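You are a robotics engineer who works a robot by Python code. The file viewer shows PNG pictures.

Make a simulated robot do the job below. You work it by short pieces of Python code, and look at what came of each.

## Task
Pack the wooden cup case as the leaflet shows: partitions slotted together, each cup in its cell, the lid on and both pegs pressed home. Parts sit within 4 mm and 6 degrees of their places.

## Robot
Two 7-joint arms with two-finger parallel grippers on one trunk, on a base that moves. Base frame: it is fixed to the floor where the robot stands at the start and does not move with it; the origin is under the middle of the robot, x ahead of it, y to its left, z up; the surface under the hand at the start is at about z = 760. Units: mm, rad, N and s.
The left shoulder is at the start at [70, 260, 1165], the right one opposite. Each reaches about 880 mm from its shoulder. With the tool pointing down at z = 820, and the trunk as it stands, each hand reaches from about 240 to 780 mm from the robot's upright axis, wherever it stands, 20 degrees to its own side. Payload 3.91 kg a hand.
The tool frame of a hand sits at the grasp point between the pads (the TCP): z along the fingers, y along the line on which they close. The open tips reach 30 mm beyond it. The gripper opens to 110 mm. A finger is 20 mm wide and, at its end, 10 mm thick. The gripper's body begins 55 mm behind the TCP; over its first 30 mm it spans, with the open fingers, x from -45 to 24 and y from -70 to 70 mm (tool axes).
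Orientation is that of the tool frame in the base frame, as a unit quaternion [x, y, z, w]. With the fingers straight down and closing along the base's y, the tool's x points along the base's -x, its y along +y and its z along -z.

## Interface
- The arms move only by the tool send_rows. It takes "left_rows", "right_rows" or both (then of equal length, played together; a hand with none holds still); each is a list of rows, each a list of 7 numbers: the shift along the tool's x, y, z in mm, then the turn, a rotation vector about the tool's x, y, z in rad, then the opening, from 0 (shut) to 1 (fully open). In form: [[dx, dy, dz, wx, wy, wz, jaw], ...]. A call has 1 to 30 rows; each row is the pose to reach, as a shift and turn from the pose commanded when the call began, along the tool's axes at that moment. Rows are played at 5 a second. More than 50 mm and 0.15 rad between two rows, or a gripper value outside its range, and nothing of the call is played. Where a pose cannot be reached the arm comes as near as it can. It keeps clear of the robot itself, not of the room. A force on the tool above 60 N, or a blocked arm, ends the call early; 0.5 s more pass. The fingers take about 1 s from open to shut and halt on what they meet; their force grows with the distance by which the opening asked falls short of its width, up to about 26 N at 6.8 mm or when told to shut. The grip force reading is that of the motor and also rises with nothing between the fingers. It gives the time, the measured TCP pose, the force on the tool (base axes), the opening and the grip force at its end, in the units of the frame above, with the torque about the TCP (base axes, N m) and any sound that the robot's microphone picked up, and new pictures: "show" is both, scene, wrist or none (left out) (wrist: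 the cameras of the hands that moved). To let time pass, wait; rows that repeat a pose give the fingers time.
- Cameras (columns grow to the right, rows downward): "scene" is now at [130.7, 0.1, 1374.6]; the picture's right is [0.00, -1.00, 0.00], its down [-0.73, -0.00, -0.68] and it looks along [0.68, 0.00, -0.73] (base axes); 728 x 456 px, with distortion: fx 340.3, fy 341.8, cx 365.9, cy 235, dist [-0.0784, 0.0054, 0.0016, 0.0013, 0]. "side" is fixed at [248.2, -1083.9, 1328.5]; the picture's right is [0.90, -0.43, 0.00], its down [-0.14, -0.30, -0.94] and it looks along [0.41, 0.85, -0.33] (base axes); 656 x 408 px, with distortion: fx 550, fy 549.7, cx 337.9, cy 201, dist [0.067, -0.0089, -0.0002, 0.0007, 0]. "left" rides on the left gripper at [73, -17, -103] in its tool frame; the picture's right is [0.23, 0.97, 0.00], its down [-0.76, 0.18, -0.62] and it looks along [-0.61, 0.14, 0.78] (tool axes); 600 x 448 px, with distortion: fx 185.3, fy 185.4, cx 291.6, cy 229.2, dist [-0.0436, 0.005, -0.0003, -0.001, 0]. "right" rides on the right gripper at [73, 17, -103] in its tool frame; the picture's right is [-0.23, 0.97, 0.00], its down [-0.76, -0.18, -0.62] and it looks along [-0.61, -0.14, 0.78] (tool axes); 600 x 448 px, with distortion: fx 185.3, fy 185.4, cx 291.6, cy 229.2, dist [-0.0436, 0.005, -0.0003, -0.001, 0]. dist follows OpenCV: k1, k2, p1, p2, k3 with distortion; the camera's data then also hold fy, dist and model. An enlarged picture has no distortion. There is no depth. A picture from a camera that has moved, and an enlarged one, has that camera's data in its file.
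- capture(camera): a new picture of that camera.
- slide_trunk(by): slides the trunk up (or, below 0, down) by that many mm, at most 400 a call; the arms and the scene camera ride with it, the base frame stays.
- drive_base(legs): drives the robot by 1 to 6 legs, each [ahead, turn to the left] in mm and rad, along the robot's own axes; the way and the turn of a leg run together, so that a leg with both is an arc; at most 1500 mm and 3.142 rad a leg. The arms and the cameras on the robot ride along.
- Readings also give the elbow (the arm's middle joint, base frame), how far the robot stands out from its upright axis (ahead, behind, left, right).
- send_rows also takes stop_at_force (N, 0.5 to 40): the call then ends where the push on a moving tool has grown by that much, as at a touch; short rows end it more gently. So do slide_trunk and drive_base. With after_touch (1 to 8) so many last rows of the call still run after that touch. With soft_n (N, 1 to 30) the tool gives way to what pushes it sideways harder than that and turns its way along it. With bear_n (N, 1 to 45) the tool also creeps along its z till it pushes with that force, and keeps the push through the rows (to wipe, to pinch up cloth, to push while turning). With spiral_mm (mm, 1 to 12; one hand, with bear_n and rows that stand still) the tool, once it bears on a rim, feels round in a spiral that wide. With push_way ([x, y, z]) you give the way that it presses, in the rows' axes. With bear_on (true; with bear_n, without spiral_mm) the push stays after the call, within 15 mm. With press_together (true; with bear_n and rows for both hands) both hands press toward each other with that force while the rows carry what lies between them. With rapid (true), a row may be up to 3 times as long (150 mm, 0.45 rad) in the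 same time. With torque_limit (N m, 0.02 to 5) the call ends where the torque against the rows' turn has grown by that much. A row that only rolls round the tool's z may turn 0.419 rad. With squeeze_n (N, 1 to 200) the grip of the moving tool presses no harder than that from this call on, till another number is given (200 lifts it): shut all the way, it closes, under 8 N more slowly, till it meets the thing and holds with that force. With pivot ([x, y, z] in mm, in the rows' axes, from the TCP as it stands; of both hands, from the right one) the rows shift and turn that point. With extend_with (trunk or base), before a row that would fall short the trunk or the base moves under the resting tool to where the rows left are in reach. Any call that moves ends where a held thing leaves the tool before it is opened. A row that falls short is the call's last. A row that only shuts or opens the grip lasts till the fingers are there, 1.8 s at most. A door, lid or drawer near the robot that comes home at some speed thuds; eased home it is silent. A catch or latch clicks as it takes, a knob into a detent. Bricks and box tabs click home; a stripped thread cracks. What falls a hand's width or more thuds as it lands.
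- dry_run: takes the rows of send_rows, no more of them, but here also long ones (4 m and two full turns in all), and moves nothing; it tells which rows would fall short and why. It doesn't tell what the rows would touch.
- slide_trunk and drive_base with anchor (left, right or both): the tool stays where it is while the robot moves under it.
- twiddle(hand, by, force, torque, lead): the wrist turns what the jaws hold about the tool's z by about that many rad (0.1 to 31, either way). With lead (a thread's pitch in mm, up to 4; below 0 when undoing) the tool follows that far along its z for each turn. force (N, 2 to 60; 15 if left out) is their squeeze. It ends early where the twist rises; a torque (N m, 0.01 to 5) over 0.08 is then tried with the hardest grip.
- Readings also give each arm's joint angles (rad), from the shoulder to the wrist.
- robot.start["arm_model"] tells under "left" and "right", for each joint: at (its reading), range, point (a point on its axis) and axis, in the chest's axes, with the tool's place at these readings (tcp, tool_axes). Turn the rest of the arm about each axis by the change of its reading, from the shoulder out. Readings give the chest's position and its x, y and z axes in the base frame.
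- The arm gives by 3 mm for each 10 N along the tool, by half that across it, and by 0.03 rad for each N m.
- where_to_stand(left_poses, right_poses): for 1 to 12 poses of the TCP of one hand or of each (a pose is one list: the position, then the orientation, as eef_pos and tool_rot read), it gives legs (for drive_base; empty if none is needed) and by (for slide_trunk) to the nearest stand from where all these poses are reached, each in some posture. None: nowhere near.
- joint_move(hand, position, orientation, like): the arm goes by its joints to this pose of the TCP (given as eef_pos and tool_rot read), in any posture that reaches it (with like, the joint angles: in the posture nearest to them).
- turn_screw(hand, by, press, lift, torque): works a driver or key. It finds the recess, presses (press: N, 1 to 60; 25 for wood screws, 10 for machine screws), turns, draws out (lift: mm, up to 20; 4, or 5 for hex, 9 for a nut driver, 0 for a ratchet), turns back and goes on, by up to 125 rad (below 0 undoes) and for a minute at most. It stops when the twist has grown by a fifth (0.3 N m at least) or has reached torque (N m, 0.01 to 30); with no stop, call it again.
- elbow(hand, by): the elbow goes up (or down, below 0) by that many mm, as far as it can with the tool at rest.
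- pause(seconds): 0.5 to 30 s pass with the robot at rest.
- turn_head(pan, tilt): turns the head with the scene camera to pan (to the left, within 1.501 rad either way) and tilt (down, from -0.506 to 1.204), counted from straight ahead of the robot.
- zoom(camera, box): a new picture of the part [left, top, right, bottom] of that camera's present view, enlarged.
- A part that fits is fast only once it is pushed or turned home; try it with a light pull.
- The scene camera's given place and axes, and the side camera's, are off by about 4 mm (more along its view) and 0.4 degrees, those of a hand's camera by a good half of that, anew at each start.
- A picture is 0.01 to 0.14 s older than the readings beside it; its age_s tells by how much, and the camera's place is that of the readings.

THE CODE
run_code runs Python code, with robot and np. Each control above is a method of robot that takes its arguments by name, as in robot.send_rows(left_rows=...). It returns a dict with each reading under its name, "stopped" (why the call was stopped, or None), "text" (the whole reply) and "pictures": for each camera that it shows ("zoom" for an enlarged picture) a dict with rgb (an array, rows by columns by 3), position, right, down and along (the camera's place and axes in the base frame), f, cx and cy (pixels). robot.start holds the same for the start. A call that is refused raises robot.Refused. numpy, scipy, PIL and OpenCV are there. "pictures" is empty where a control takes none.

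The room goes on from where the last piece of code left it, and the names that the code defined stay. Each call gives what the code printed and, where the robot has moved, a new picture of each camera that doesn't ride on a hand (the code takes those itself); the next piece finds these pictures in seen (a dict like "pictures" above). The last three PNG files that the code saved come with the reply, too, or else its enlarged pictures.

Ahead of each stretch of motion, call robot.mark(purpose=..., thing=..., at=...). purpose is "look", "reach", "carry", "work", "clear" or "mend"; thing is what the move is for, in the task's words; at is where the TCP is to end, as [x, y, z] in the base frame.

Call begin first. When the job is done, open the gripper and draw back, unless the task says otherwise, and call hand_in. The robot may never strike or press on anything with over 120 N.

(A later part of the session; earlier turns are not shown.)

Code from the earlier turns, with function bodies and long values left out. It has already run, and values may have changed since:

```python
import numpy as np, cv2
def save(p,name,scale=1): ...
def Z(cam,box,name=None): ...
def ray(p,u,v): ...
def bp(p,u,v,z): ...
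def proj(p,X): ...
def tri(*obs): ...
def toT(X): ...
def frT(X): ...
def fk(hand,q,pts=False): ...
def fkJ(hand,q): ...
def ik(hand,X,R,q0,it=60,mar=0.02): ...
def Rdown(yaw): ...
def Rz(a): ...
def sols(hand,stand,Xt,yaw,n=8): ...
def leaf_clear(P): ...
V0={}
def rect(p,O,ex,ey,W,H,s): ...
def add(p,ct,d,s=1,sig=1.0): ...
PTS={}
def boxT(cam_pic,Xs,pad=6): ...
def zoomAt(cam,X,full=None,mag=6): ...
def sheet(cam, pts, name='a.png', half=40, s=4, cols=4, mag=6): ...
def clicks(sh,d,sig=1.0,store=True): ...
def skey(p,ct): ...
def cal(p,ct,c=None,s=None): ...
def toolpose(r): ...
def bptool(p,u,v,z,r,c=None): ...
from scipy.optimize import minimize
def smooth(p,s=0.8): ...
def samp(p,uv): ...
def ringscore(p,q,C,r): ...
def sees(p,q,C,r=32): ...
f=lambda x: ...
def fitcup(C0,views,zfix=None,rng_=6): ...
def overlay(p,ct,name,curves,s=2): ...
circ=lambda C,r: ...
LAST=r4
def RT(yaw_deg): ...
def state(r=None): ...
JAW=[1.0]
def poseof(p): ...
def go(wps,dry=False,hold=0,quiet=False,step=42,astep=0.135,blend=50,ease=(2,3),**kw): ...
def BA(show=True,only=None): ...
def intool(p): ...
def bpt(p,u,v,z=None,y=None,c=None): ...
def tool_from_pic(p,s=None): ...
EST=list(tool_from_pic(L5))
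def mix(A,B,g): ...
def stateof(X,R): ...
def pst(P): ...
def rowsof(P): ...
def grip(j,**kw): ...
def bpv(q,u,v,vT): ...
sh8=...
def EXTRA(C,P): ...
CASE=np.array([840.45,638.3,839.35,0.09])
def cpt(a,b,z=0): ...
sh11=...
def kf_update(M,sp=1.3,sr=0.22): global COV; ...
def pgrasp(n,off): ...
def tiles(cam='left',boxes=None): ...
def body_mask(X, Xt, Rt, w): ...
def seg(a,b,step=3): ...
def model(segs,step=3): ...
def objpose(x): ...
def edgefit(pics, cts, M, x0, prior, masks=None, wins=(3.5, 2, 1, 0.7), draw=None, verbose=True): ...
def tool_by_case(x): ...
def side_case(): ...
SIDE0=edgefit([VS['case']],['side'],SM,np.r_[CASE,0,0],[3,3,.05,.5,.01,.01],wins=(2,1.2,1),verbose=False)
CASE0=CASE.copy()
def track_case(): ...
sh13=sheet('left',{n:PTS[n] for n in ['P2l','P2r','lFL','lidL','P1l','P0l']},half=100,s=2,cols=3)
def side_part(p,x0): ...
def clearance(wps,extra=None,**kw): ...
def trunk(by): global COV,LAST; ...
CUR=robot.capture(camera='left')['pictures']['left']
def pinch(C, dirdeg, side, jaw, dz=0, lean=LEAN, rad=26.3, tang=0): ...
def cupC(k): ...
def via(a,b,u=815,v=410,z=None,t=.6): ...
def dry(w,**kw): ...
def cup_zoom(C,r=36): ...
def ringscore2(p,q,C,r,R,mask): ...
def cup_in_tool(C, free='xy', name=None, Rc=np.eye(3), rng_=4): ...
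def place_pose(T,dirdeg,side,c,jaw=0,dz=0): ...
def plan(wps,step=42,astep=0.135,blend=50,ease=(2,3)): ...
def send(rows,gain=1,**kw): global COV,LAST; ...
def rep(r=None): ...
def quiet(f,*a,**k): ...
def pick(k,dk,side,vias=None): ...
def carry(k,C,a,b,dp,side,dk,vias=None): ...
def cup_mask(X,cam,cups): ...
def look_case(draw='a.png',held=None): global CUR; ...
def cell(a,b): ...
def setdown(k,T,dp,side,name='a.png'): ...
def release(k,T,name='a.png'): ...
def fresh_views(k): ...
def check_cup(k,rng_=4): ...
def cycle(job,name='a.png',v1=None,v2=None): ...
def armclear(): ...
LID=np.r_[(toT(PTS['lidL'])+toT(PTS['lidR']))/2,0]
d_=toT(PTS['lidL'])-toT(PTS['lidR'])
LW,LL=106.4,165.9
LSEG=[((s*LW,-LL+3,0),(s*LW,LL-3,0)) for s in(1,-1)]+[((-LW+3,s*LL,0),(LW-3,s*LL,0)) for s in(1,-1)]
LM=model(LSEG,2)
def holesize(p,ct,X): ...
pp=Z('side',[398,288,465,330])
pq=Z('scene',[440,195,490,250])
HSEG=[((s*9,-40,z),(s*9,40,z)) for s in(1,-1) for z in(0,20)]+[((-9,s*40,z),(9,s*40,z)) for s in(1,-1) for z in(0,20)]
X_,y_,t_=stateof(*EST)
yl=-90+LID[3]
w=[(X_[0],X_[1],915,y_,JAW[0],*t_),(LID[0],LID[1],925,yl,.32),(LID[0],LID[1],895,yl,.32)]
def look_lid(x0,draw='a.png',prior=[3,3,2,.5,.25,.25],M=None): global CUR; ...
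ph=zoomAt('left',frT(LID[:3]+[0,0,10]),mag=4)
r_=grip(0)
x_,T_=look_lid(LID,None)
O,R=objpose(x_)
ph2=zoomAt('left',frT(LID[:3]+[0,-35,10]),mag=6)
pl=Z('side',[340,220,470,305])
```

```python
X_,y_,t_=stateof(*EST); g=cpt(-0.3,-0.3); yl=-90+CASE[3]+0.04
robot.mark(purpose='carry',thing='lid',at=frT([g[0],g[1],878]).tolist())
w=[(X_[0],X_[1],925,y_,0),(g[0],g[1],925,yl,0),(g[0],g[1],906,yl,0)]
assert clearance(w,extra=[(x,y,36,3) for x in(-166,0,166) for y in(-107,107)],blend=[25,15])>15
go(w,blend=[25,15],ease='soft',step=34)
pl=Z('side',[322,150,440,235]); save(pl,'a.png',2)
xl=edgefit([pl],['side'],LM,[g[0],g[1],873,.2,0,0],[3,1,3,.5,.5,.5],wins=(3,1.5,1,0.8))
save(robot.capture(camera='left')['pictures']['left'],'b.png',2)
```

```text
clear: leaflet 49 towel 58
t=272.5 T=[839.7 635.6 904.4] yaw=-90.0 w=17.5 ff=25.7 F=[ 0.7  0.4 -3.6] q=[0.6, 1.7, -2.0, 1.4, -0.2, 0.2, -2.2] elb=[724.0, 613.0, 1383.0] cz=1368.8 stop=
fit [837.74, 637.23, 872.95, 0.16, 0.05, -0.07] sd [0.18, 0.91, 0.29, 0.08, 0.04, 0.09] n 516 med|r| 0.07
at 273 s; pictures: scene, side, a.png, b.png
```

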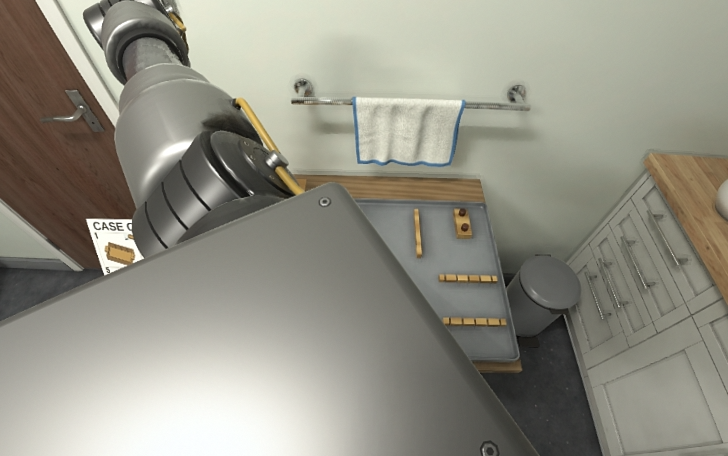

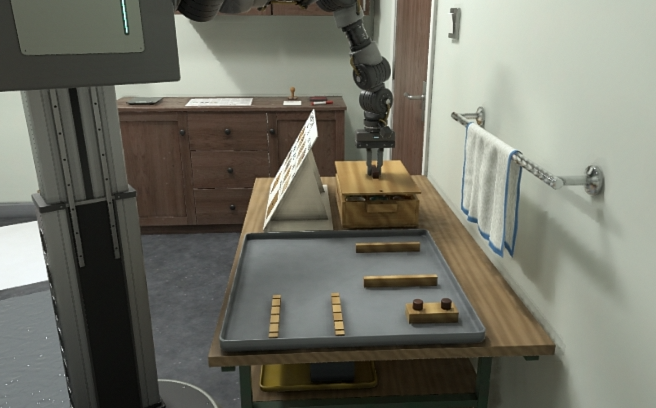

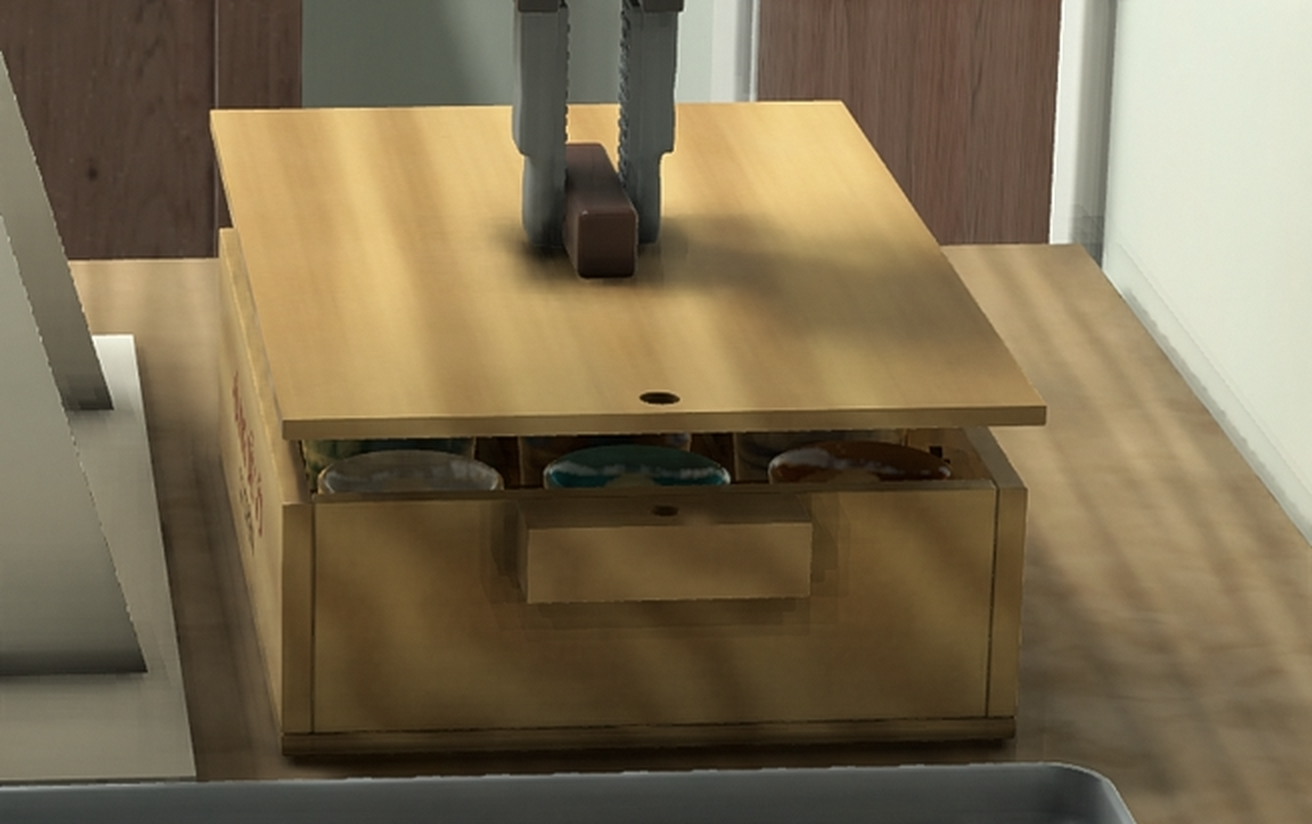

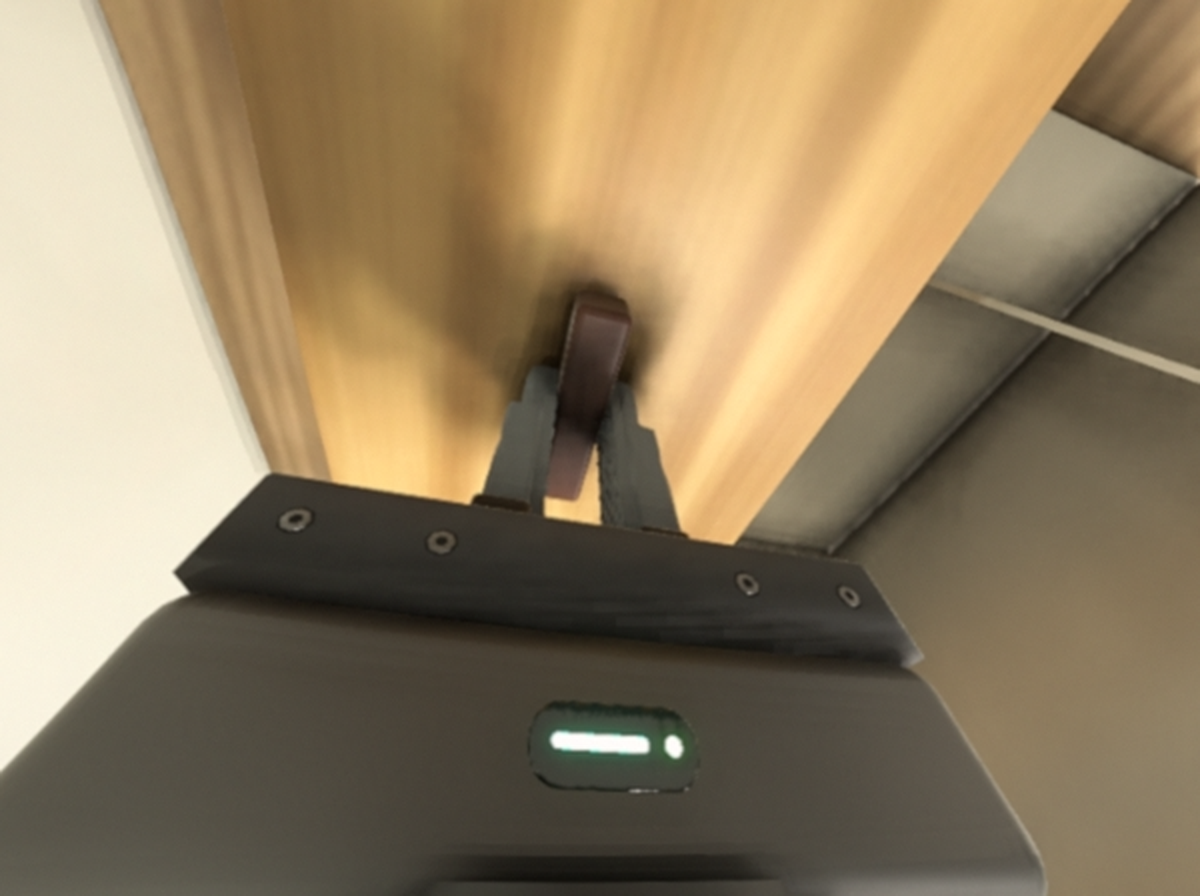

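```python
X_,y_,t_=stateof(*EST); print(pst(EST))
g=cpt(-0.3,-0.3)+[1.7,0.9,0]
go([(g[0],g[1],898,yl+0.05,0),(g[0],g[1],877.3,yl+0.05,0)],step=4,blend=3,ease=(0,1),stop_at_force=7)
pl=Z('side',[325,163,435,232]); save(pl,'a.png',2)
for z_ in (845.4,): xl=edgefit([pl],['side'],LM,[839.6,637.7,z_,.2,0,0],[3,3,.02,.5,.01,.01],wins=(2,1.2,0.8))
print('case by side cam',CASE+SIDE0[:4]-CASE0)
pz=Z('side',[355,195,410,225]); save(pz,'b.png',2)
```

```text
[839.5 637.4 906. ] yaw -89.73 tilt [-0.0, 0.0]
t=274.5 T=[841.9 638.5 876. ] yaw=-90.0 w=17.5 ff=25.8 F=[ 0.2 -0.2 -2.4] q=[0.6, 1.6, -2.0, 1.4, -0.1, 0.3, -2.2] elb=[732.0, 600.0, 1354.0] cz=1368.8 stop=
fit [840.22, 639.25, 845.4, 0.07, 0.0, -0.0] sd [0.09, 0.34, 0.02, 0.06, 0.01, 0.01] n 511 med|r| 0.05
case by side cam [839.5 637.3 839.5   0.2]
at 274 s; pictures: scene, side, a.png, b.png
```

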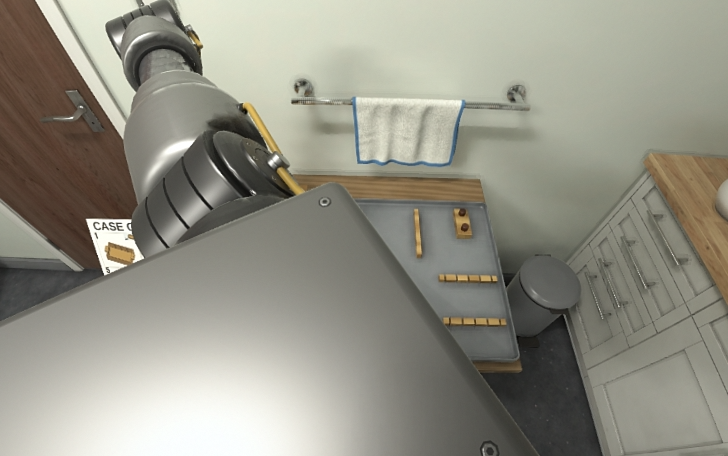

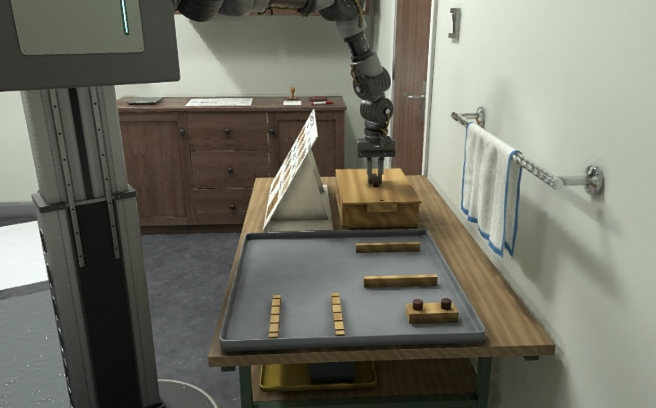

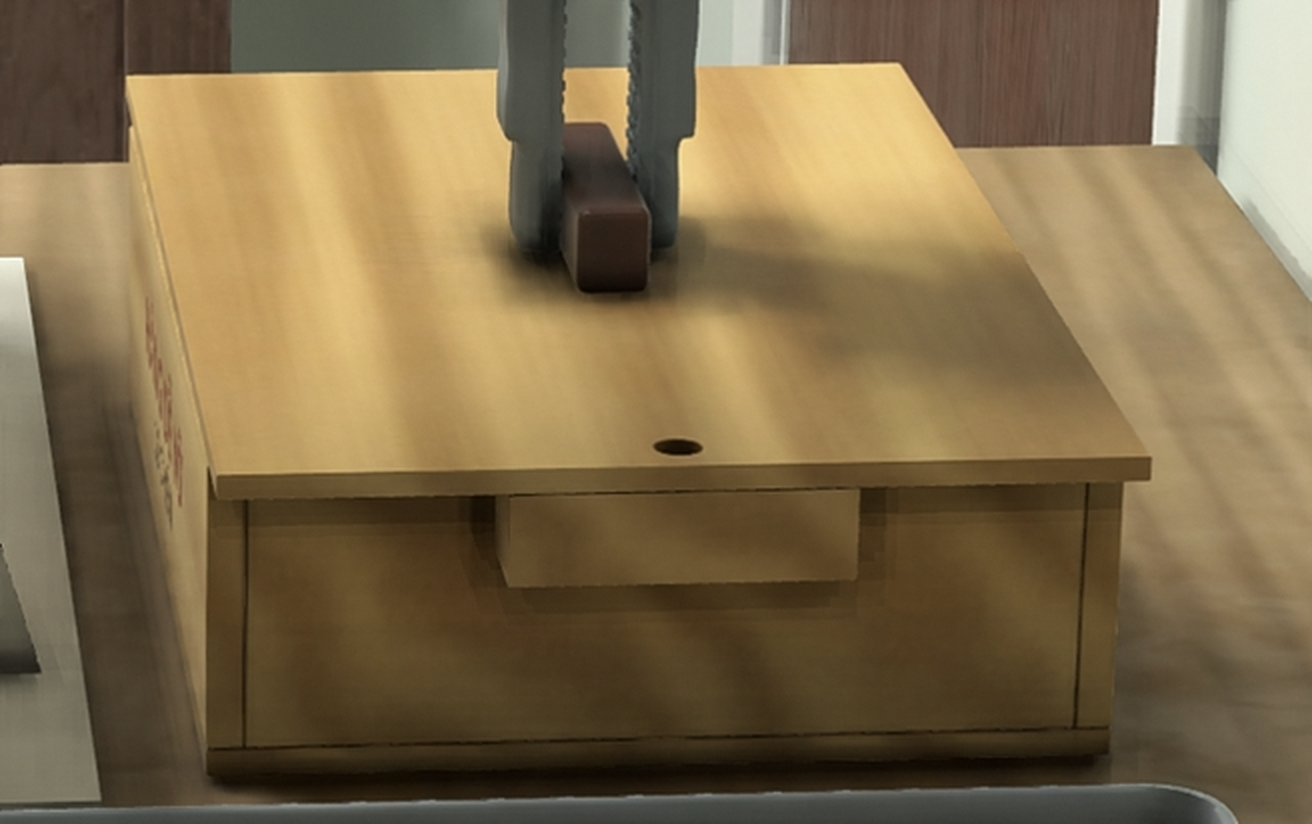

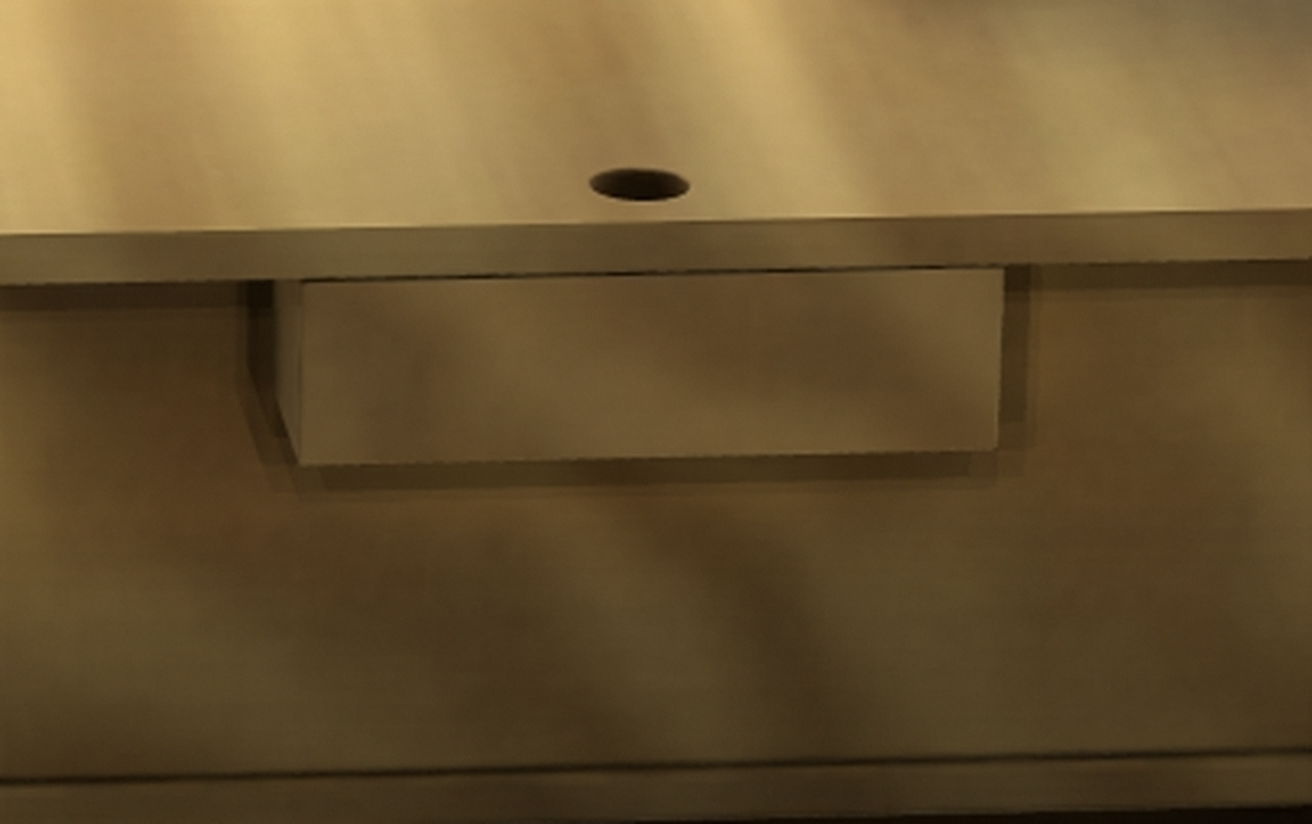

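```python
X_,y_,t_=stateof(*EST); print(pst(EST))
go([(X_[0]-0.7,X_[1]-0.3,X_[2]-1.5,y_+0.15,0)],step=0.8,ease=(0,0),hold=1)
pl=Z('side',[325,163,435,232]); save(pl,'a.png',2)
xl=edgefit([pl],['side'],LM,[839.6,637.7,845.4,.2,0,0],[3,3,.02,.5,.01,.01],wins=(2,1.2,0.8))
pz=Z('side',[355,195,410,225]); save(pz,'b.png',2)
```

```text
[841.3 638.3 877.2] yaw -89.69 tilt [0.0, 0.0]
t=275.6 T=[840.8 638.6 877.3] yaw=-89.6 w=17.5 ff=26.3 F=[0.7 1.  2.7] q=[0.6, 1.6, -2.0, 1.4, -0.1, 0.3, -2.2] elb=[732.0, 600.0, 1354.0] cz=1368.2 stop=
fit [839.62, 638.89, 845.4, 0.13, 0.0, -0.0] sd [0.09, 0.34, 0.02, 0.05, 0.01, 0.01] n 514 med|r| 0.04
at 276 s; pictures: scene, side, a.png, b.png
```

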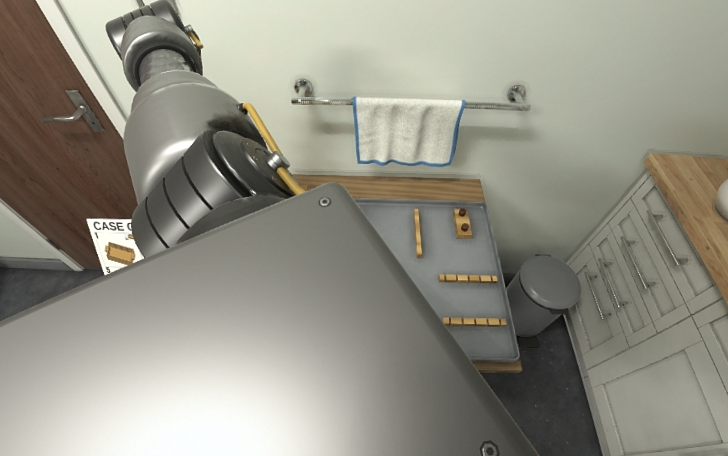

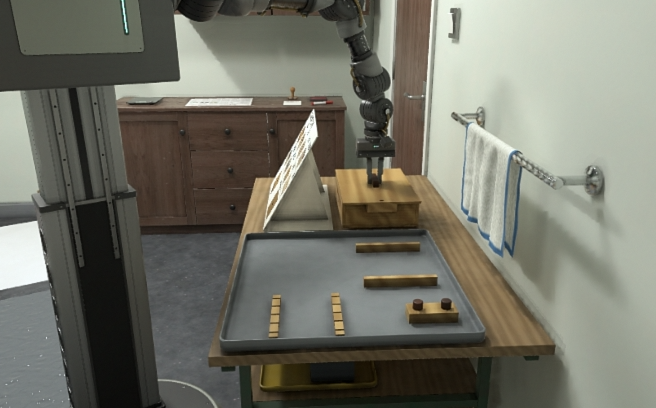

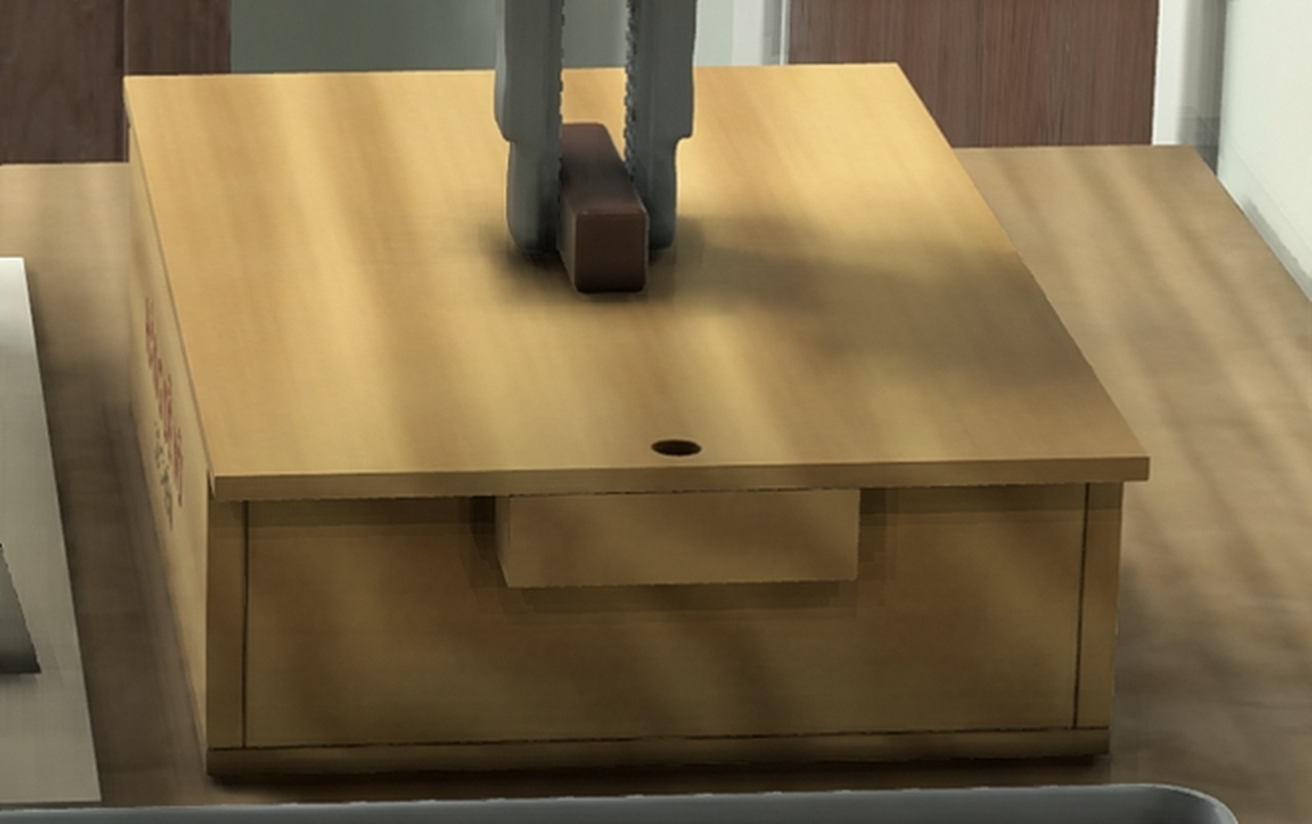

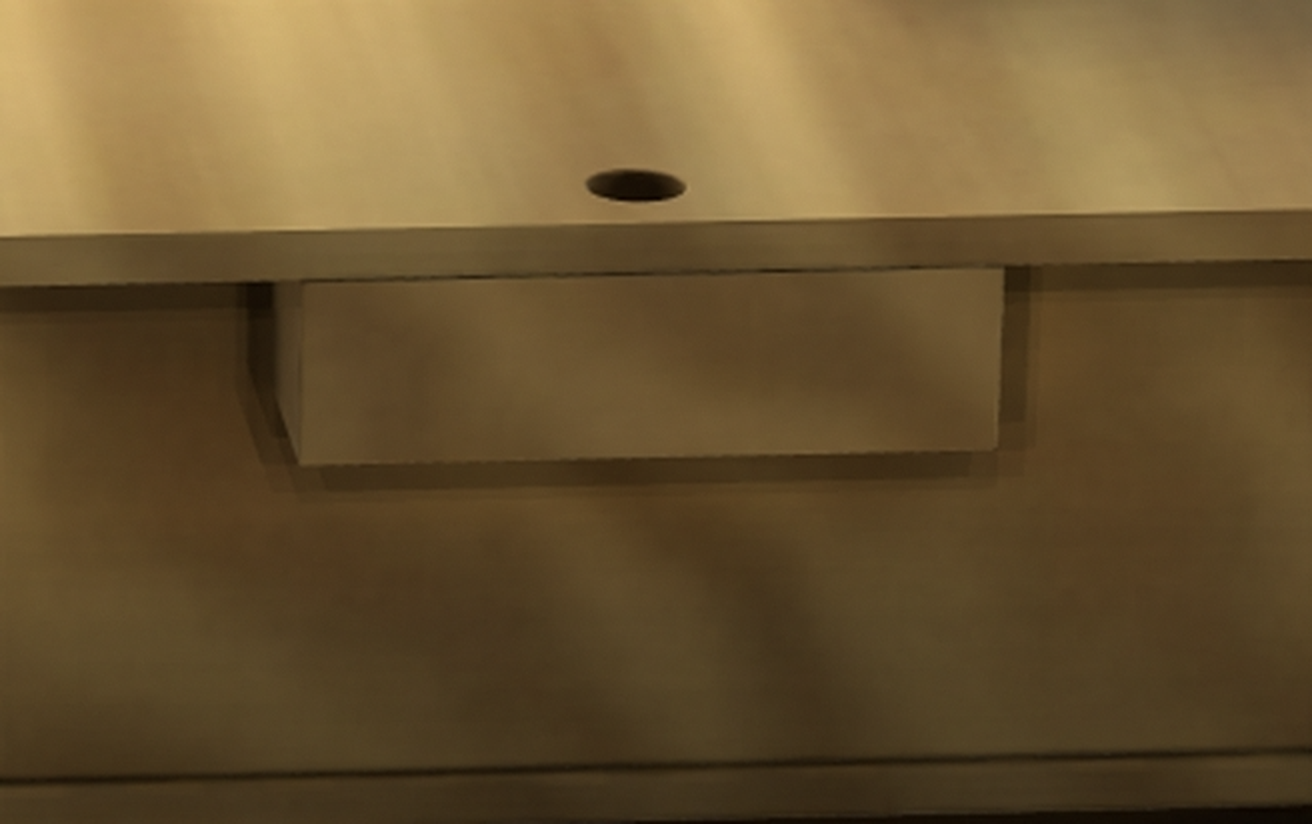

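```python
pp=Z('side',[398,288,465,330]); pq=Z('scene',[440,195,490,250]); qs=cal(pp,'side'); qc=cal(pq,'scene')
h=lambda u,v:(u/2-.25,v/2-.25)
PEG={}
for n,a,b in [('p1',(394,254),(733,505)),('p2',(945,238),(690,260)),('k1',(226,510),(843,652)),('k2',(1188,478),(766,232)),('k3',(153,305),(614,645)),('k4',(1082,276),(548,227))]:
    X,e=tri((qs,*h(*a)),(qc,*h(*b))); PEG[n]=toT(X); print(n,PEG[n],e)
BZ=np.mean([PEG[k][2] for k in('k1','k2','k3','k4')]); print('block top',BZ)
def pegcurves(P,r=9.5,hh=16): return [circ(frT(P),r-1.5),circ(frT(P-[0,0,1.5]),r),circ(frT(P-[0,0,hh]),r)]
overlay(pp,'side','b.png',pegcurves(PEG['p1'])+pegcurves(PEG['p2']))
robot.mark(purpose='clear',thing='lid',at=(EST[0]+[0,0,50]).tolist())
grip(0.3)
X_,y_,t_=stateof(*EST); P=PEG['p1']
robot.mark(purpose='reach',thing='first peg',at=frT([P[0],P[1],BZ+33]).tolist())
w=[(X_[0],X_[1],930,y_,.3),(P[0],400,925,-75,.3),(P[0],P[1],890,-45,.3),(P[0],P[1],P[2]+42,-45,.3)]
assert clearance(w,blend=[22,80,30])>20 and dry(w+[(P[0],P[1],BZ+33,-45,.3)])=='ok'
go(w,blend=[22,80,30],ease='soft')
pk=zoomAt('left',frT(P-[0,0,8])); overlay(pk,'left','a.png',pegcurves(P))
```

```text
p1 [845.8  12.8 802.6] [0.1, 0.1]
p2 [900.9  12.8 802.6] [0.2, 0.2]
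k1 [826.2  -7.4 786.7] [0.3, 0.3]
k2 [921.   -7.5 787. ] [0.4, 0.4]
k3 [826.3  32.3 786.7] [0.3, 0.3]
k4 [921.1  32.4 786.8] [0.4, 0.4]
block top 786.8183847078003
t=276.5 T=[840.6 636.8 875.7] yaw=-89.6 w=32.6 ff=0.0 F=[-0.3  0.1 -0.5] q=[0.6, 1.6, -2.0, 1.4, -0.1, 0.3, -2.2] elb=[732.0, 600.0, 1354.0] cz=1368.2 stop=
clear: leaflet 90 towel 66
t=281.9 T=[844.7  12.  844.8] yaw=-45.0 w=32.6 ff=0.0 F=[1.  0.1 0.2] q=[1.2, 0.3, -2.3, 0.3, -0.8, 0.6, -1.0] elb=[656.0, 157.0, 1207.0] cz=1368.3 stop=
at 282 s; pictures: scene, side, b.png, a.png
```

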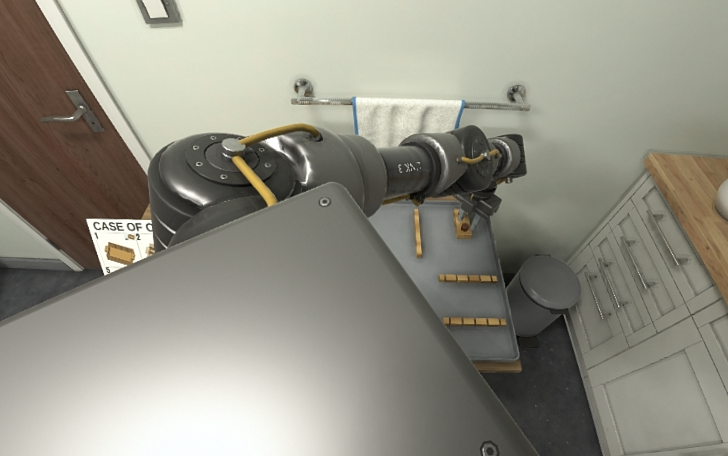

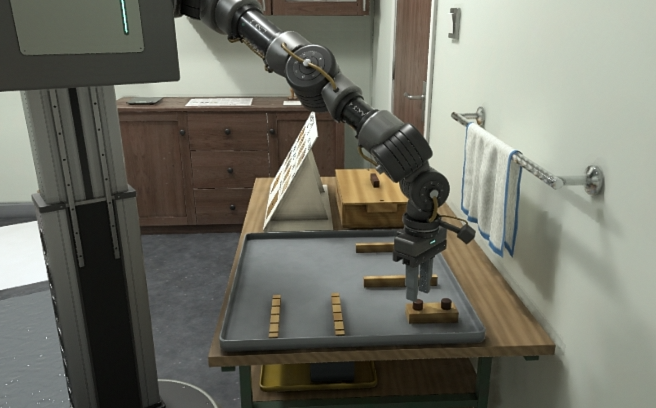

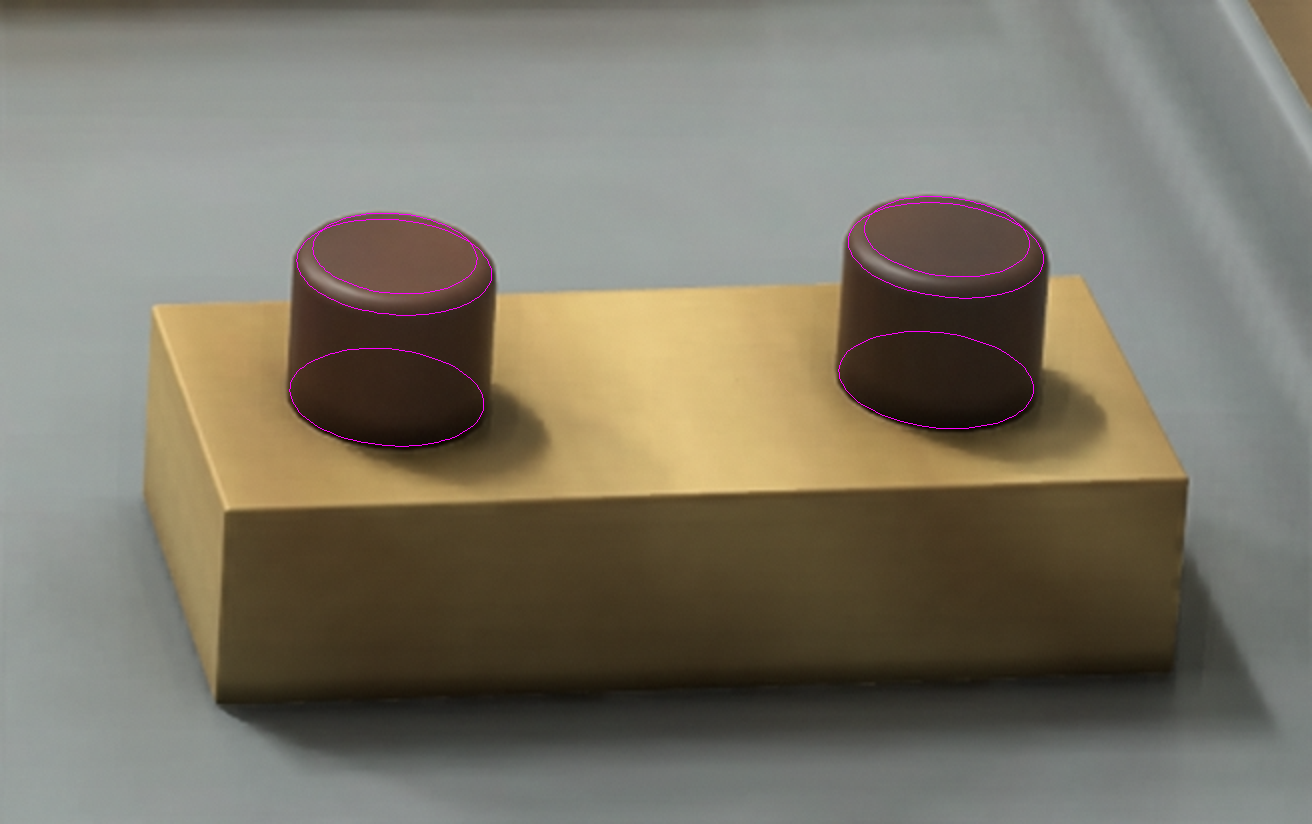

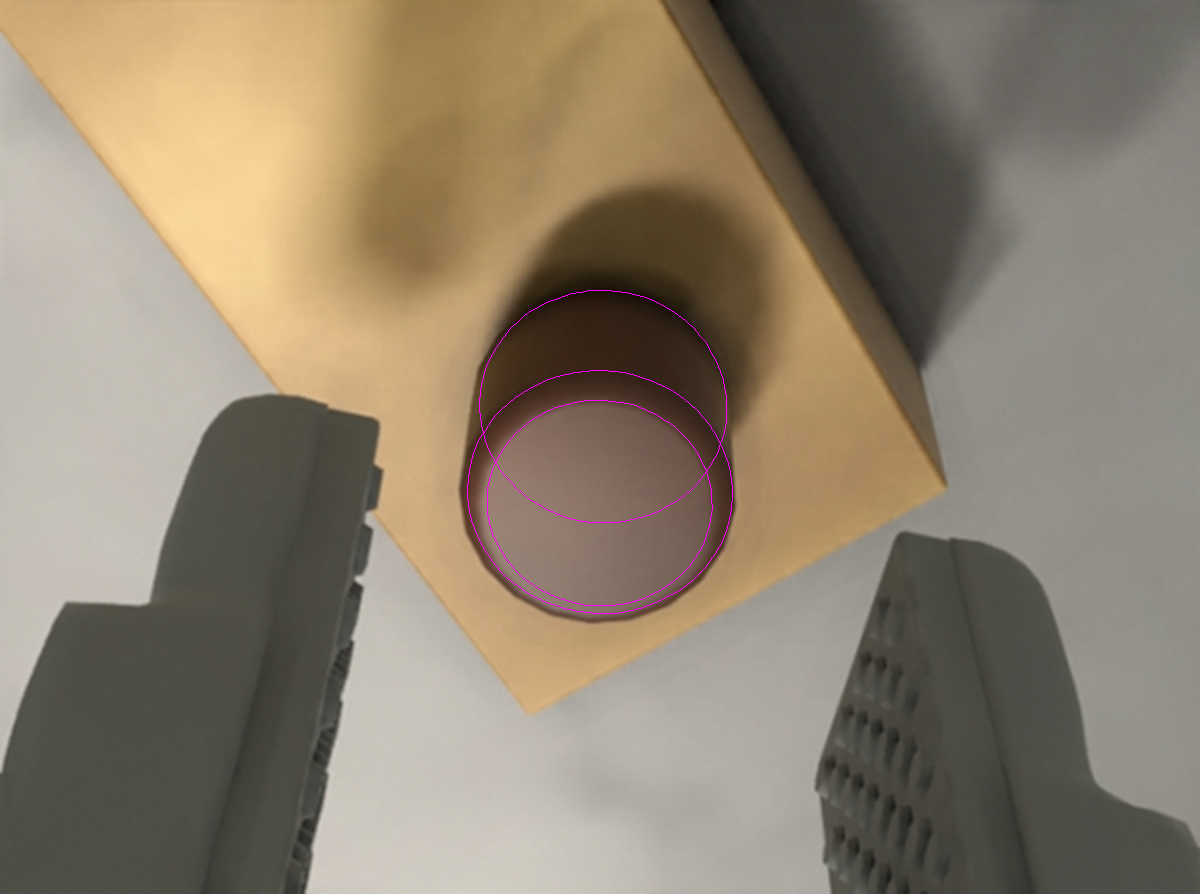

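```python
T_=tool_from_pic(pk); print(pst(T_),'|',pst(EST))
trunk(-25)
pk=zoomAt('left',frT(P-[0,0,8])); overlay(pk,'left','b.png',pegcurves(P,10)); print(pst(tool_from_pic(pk)))
r_=grip(0)
pk=zoomAt('left',frT(P-[0,0,8])); overlay(pk,'left','a.png',pegcurves(P,10)); Tp=tool_from_pic(pk); print(pst(Tp),'peg top in tool',Tp[1].T@(frT(P)-Tp[0]))
ps_=zoomAt('side',frT(P)); save(ps_,'c.png',2)
```

```text
[844.2  12.4 844.3] yaw -45.05 tilt [0.12, 0.18] | [845.7  12.7 844.6] yaw -45.01 tilt [0.0, 0.0]
t=282.9 T=[845.4  12.2 820.6] yaw=-45.0 w=32.6 ff=0.0 F=[ 0.1  0.4 -0.2] q=[1.2, 0.3, -2.3, 0.3, -0.8, 0.6, -1.0] elb=[659.0, 156.0, 1185.0] cz=1343.2 stop=
EST [845.6  12.6 820.2] yaw -45.01 tilt [0.01, 0.01]
[845.4  12.7 819.8] yaw -44.99 tilt [-0.0, 0.15]
t=283.7 T=[845.6  11.4 819.2] yaw=-45.0 w=18.2 ff=25.8 F=[-0.3 -0.6 -0.4] q=[1.2, 0.3, -2.3, 0.3, -0.8, 0.6, -1.0] elb=[659.0, 157.0, 1180.0] cz=1344.0 stop=
[845.6  12.5 817.9] yaw -45.03 tilt [0.08, 0.04] peg top in tool [ 0.  -0.3 15.3]
at 284 s; pictures: scene, side, b.png, a.png, c.png
```

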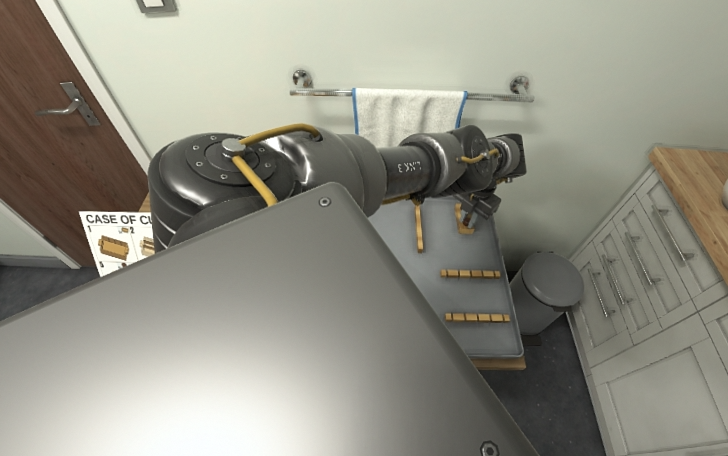

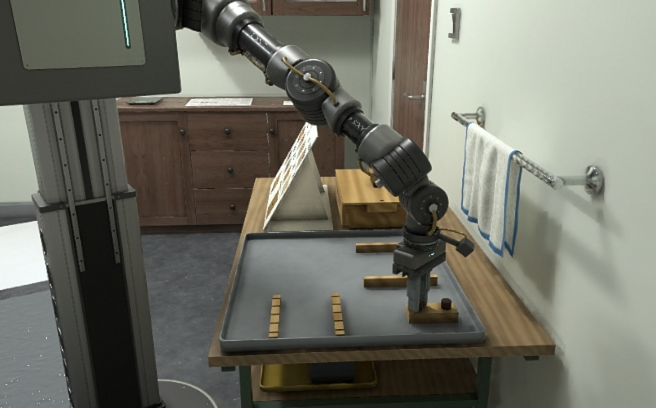

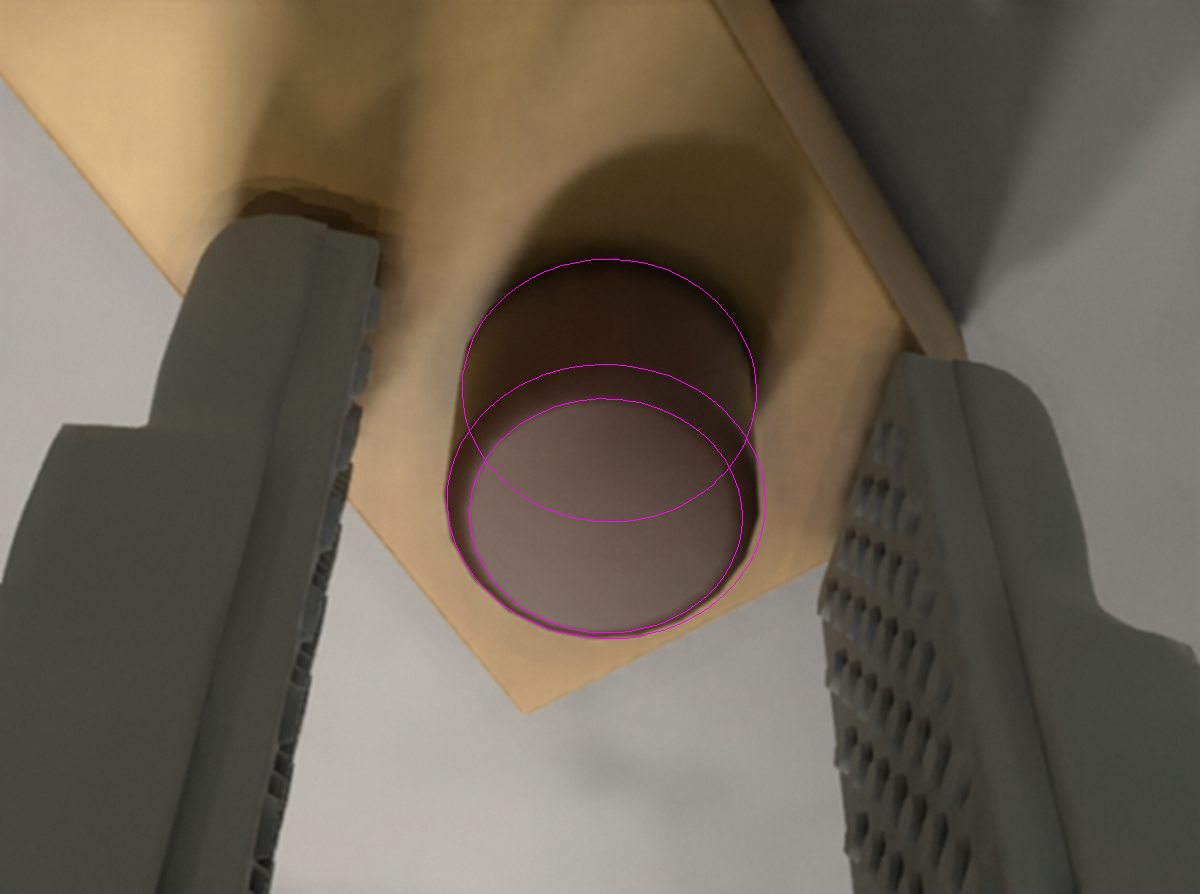

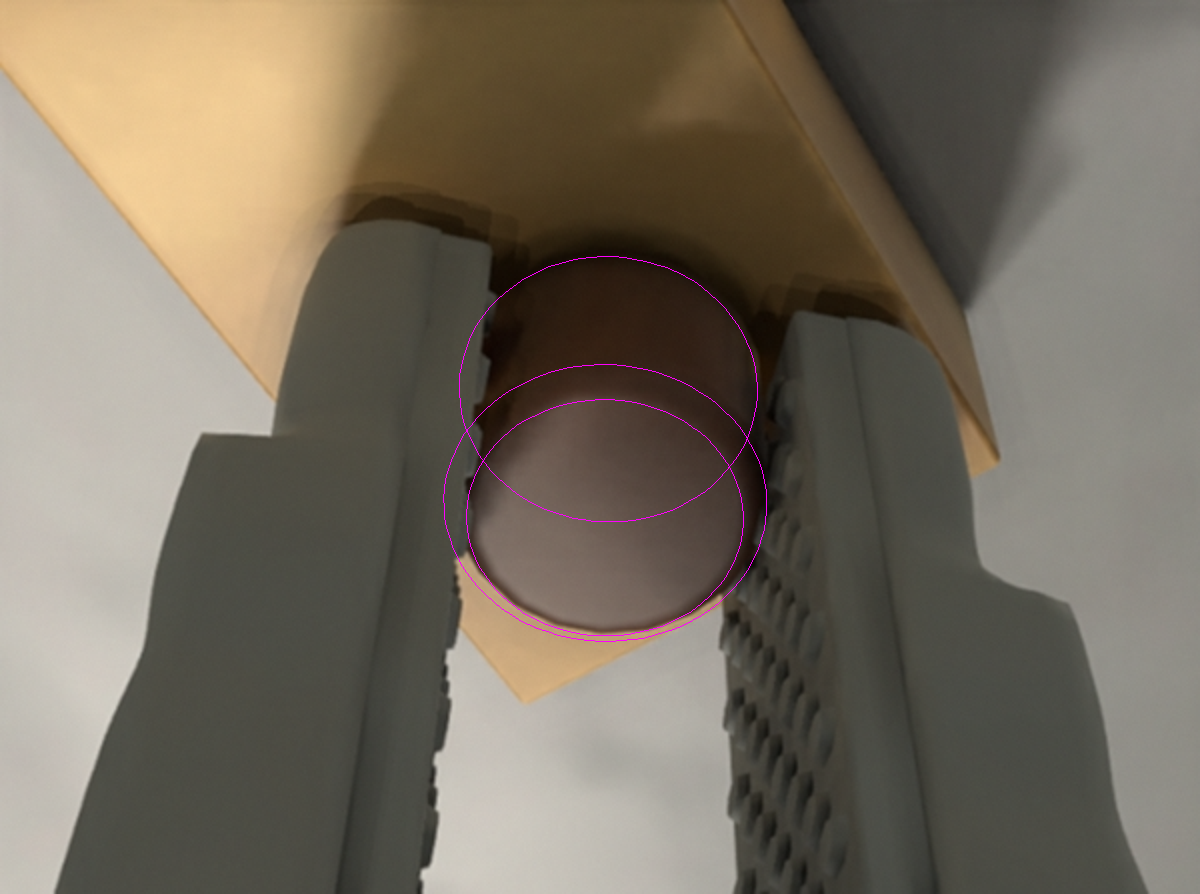

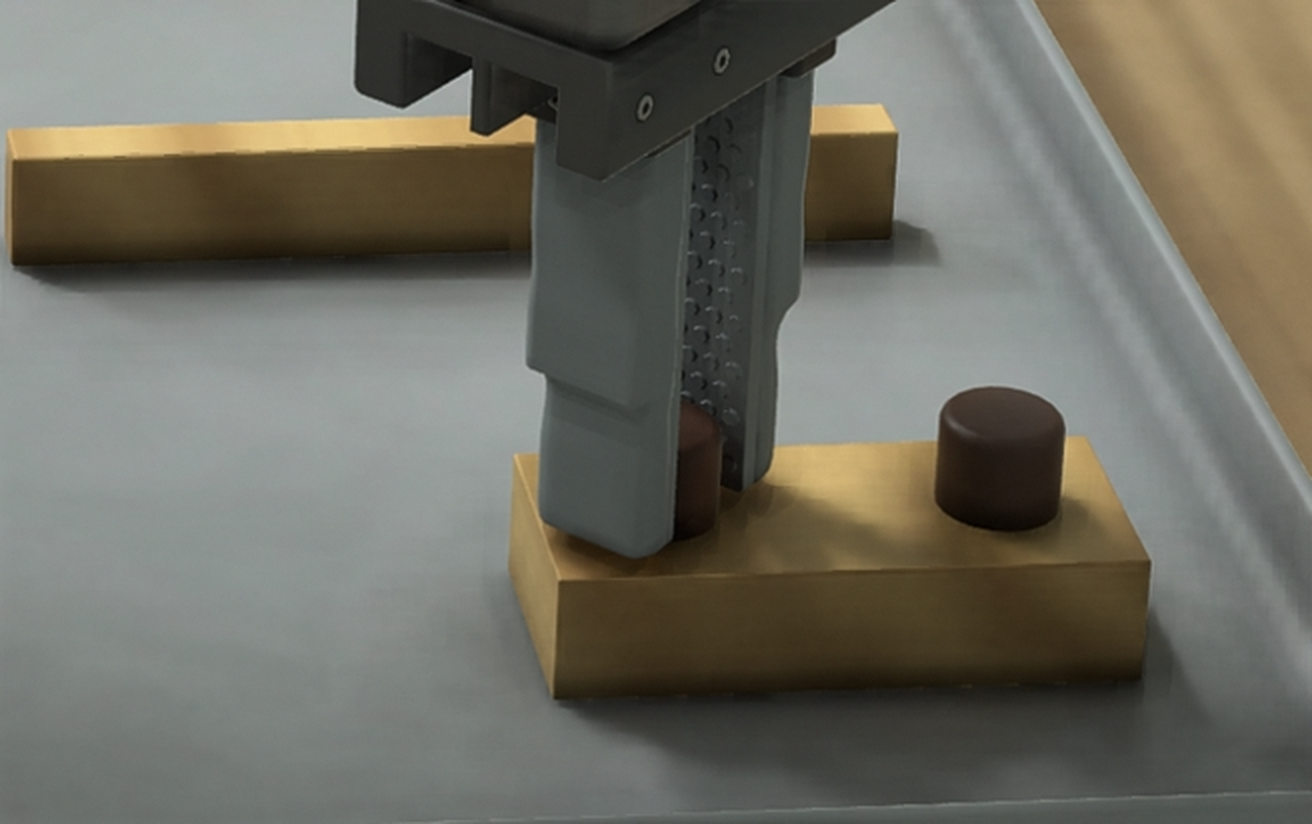

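```python
X_,y_,t_=stateof(*EST); HR=cpt(0,-152.75); HL_=cpt(0,152.75); print(HR,HL_)
robot.mark(purpose='carry',thing='first peg',at=frT([HR[0],HR[1],879]).tolist())
w=[(X_[0],X_[1],900,y_,0),(HR[0],HR[1],932,0.2,0),(HR[0],HR[1],908,0.2,0)]
assert clearance(w,blend=[40,18])>20 and dry(w)=='ok'
go(w,blend=[40,18],ease='soft')
pk=zoomAt('left',frT([HR[0],HR[1],858])); save(pk,'a.png',2)
ps_=Z('side',[362,180,402,212]); save(ps_,'b.png',2)
LIDC=np.array([CASE[0],CASE[1],845.4,CASE[3]]); x_,T_=look_lid(LIDC,'c.png')
```

```text
[840.4 484.9 839.4] [839.2 790.4 839.4]
clear: leaflet 115 towel 56
t=288.3 T=[841.2 485.1 908.7] yaw=0.0 w=18.2 ff=25.9 F=[ 0.1 -0.1 -0.1] q=[1.2, 1.7, -1.9, 1.7, -0.8, -0.0, -0.6] elb=[726.0, 609.0, 1342.0] cz=1344.1 stop=
fit [841.3, 637.38, 844.64, 0.34, -0.02, -0.01] sd [0.35, 0.21, 0.58, 0.09, 0.24, 0.25] n 221 med|r| 0.03
tool by lid [839.7 484.4 907.4] yaw 0.07 tilt [-0.26, 0.09] | EST [840.5 484.9 908.2] yaw 0.19 tilt [-0.01, 0.01]
at 288 s; pictures: scene, side, a.png, b.png, c.png
```

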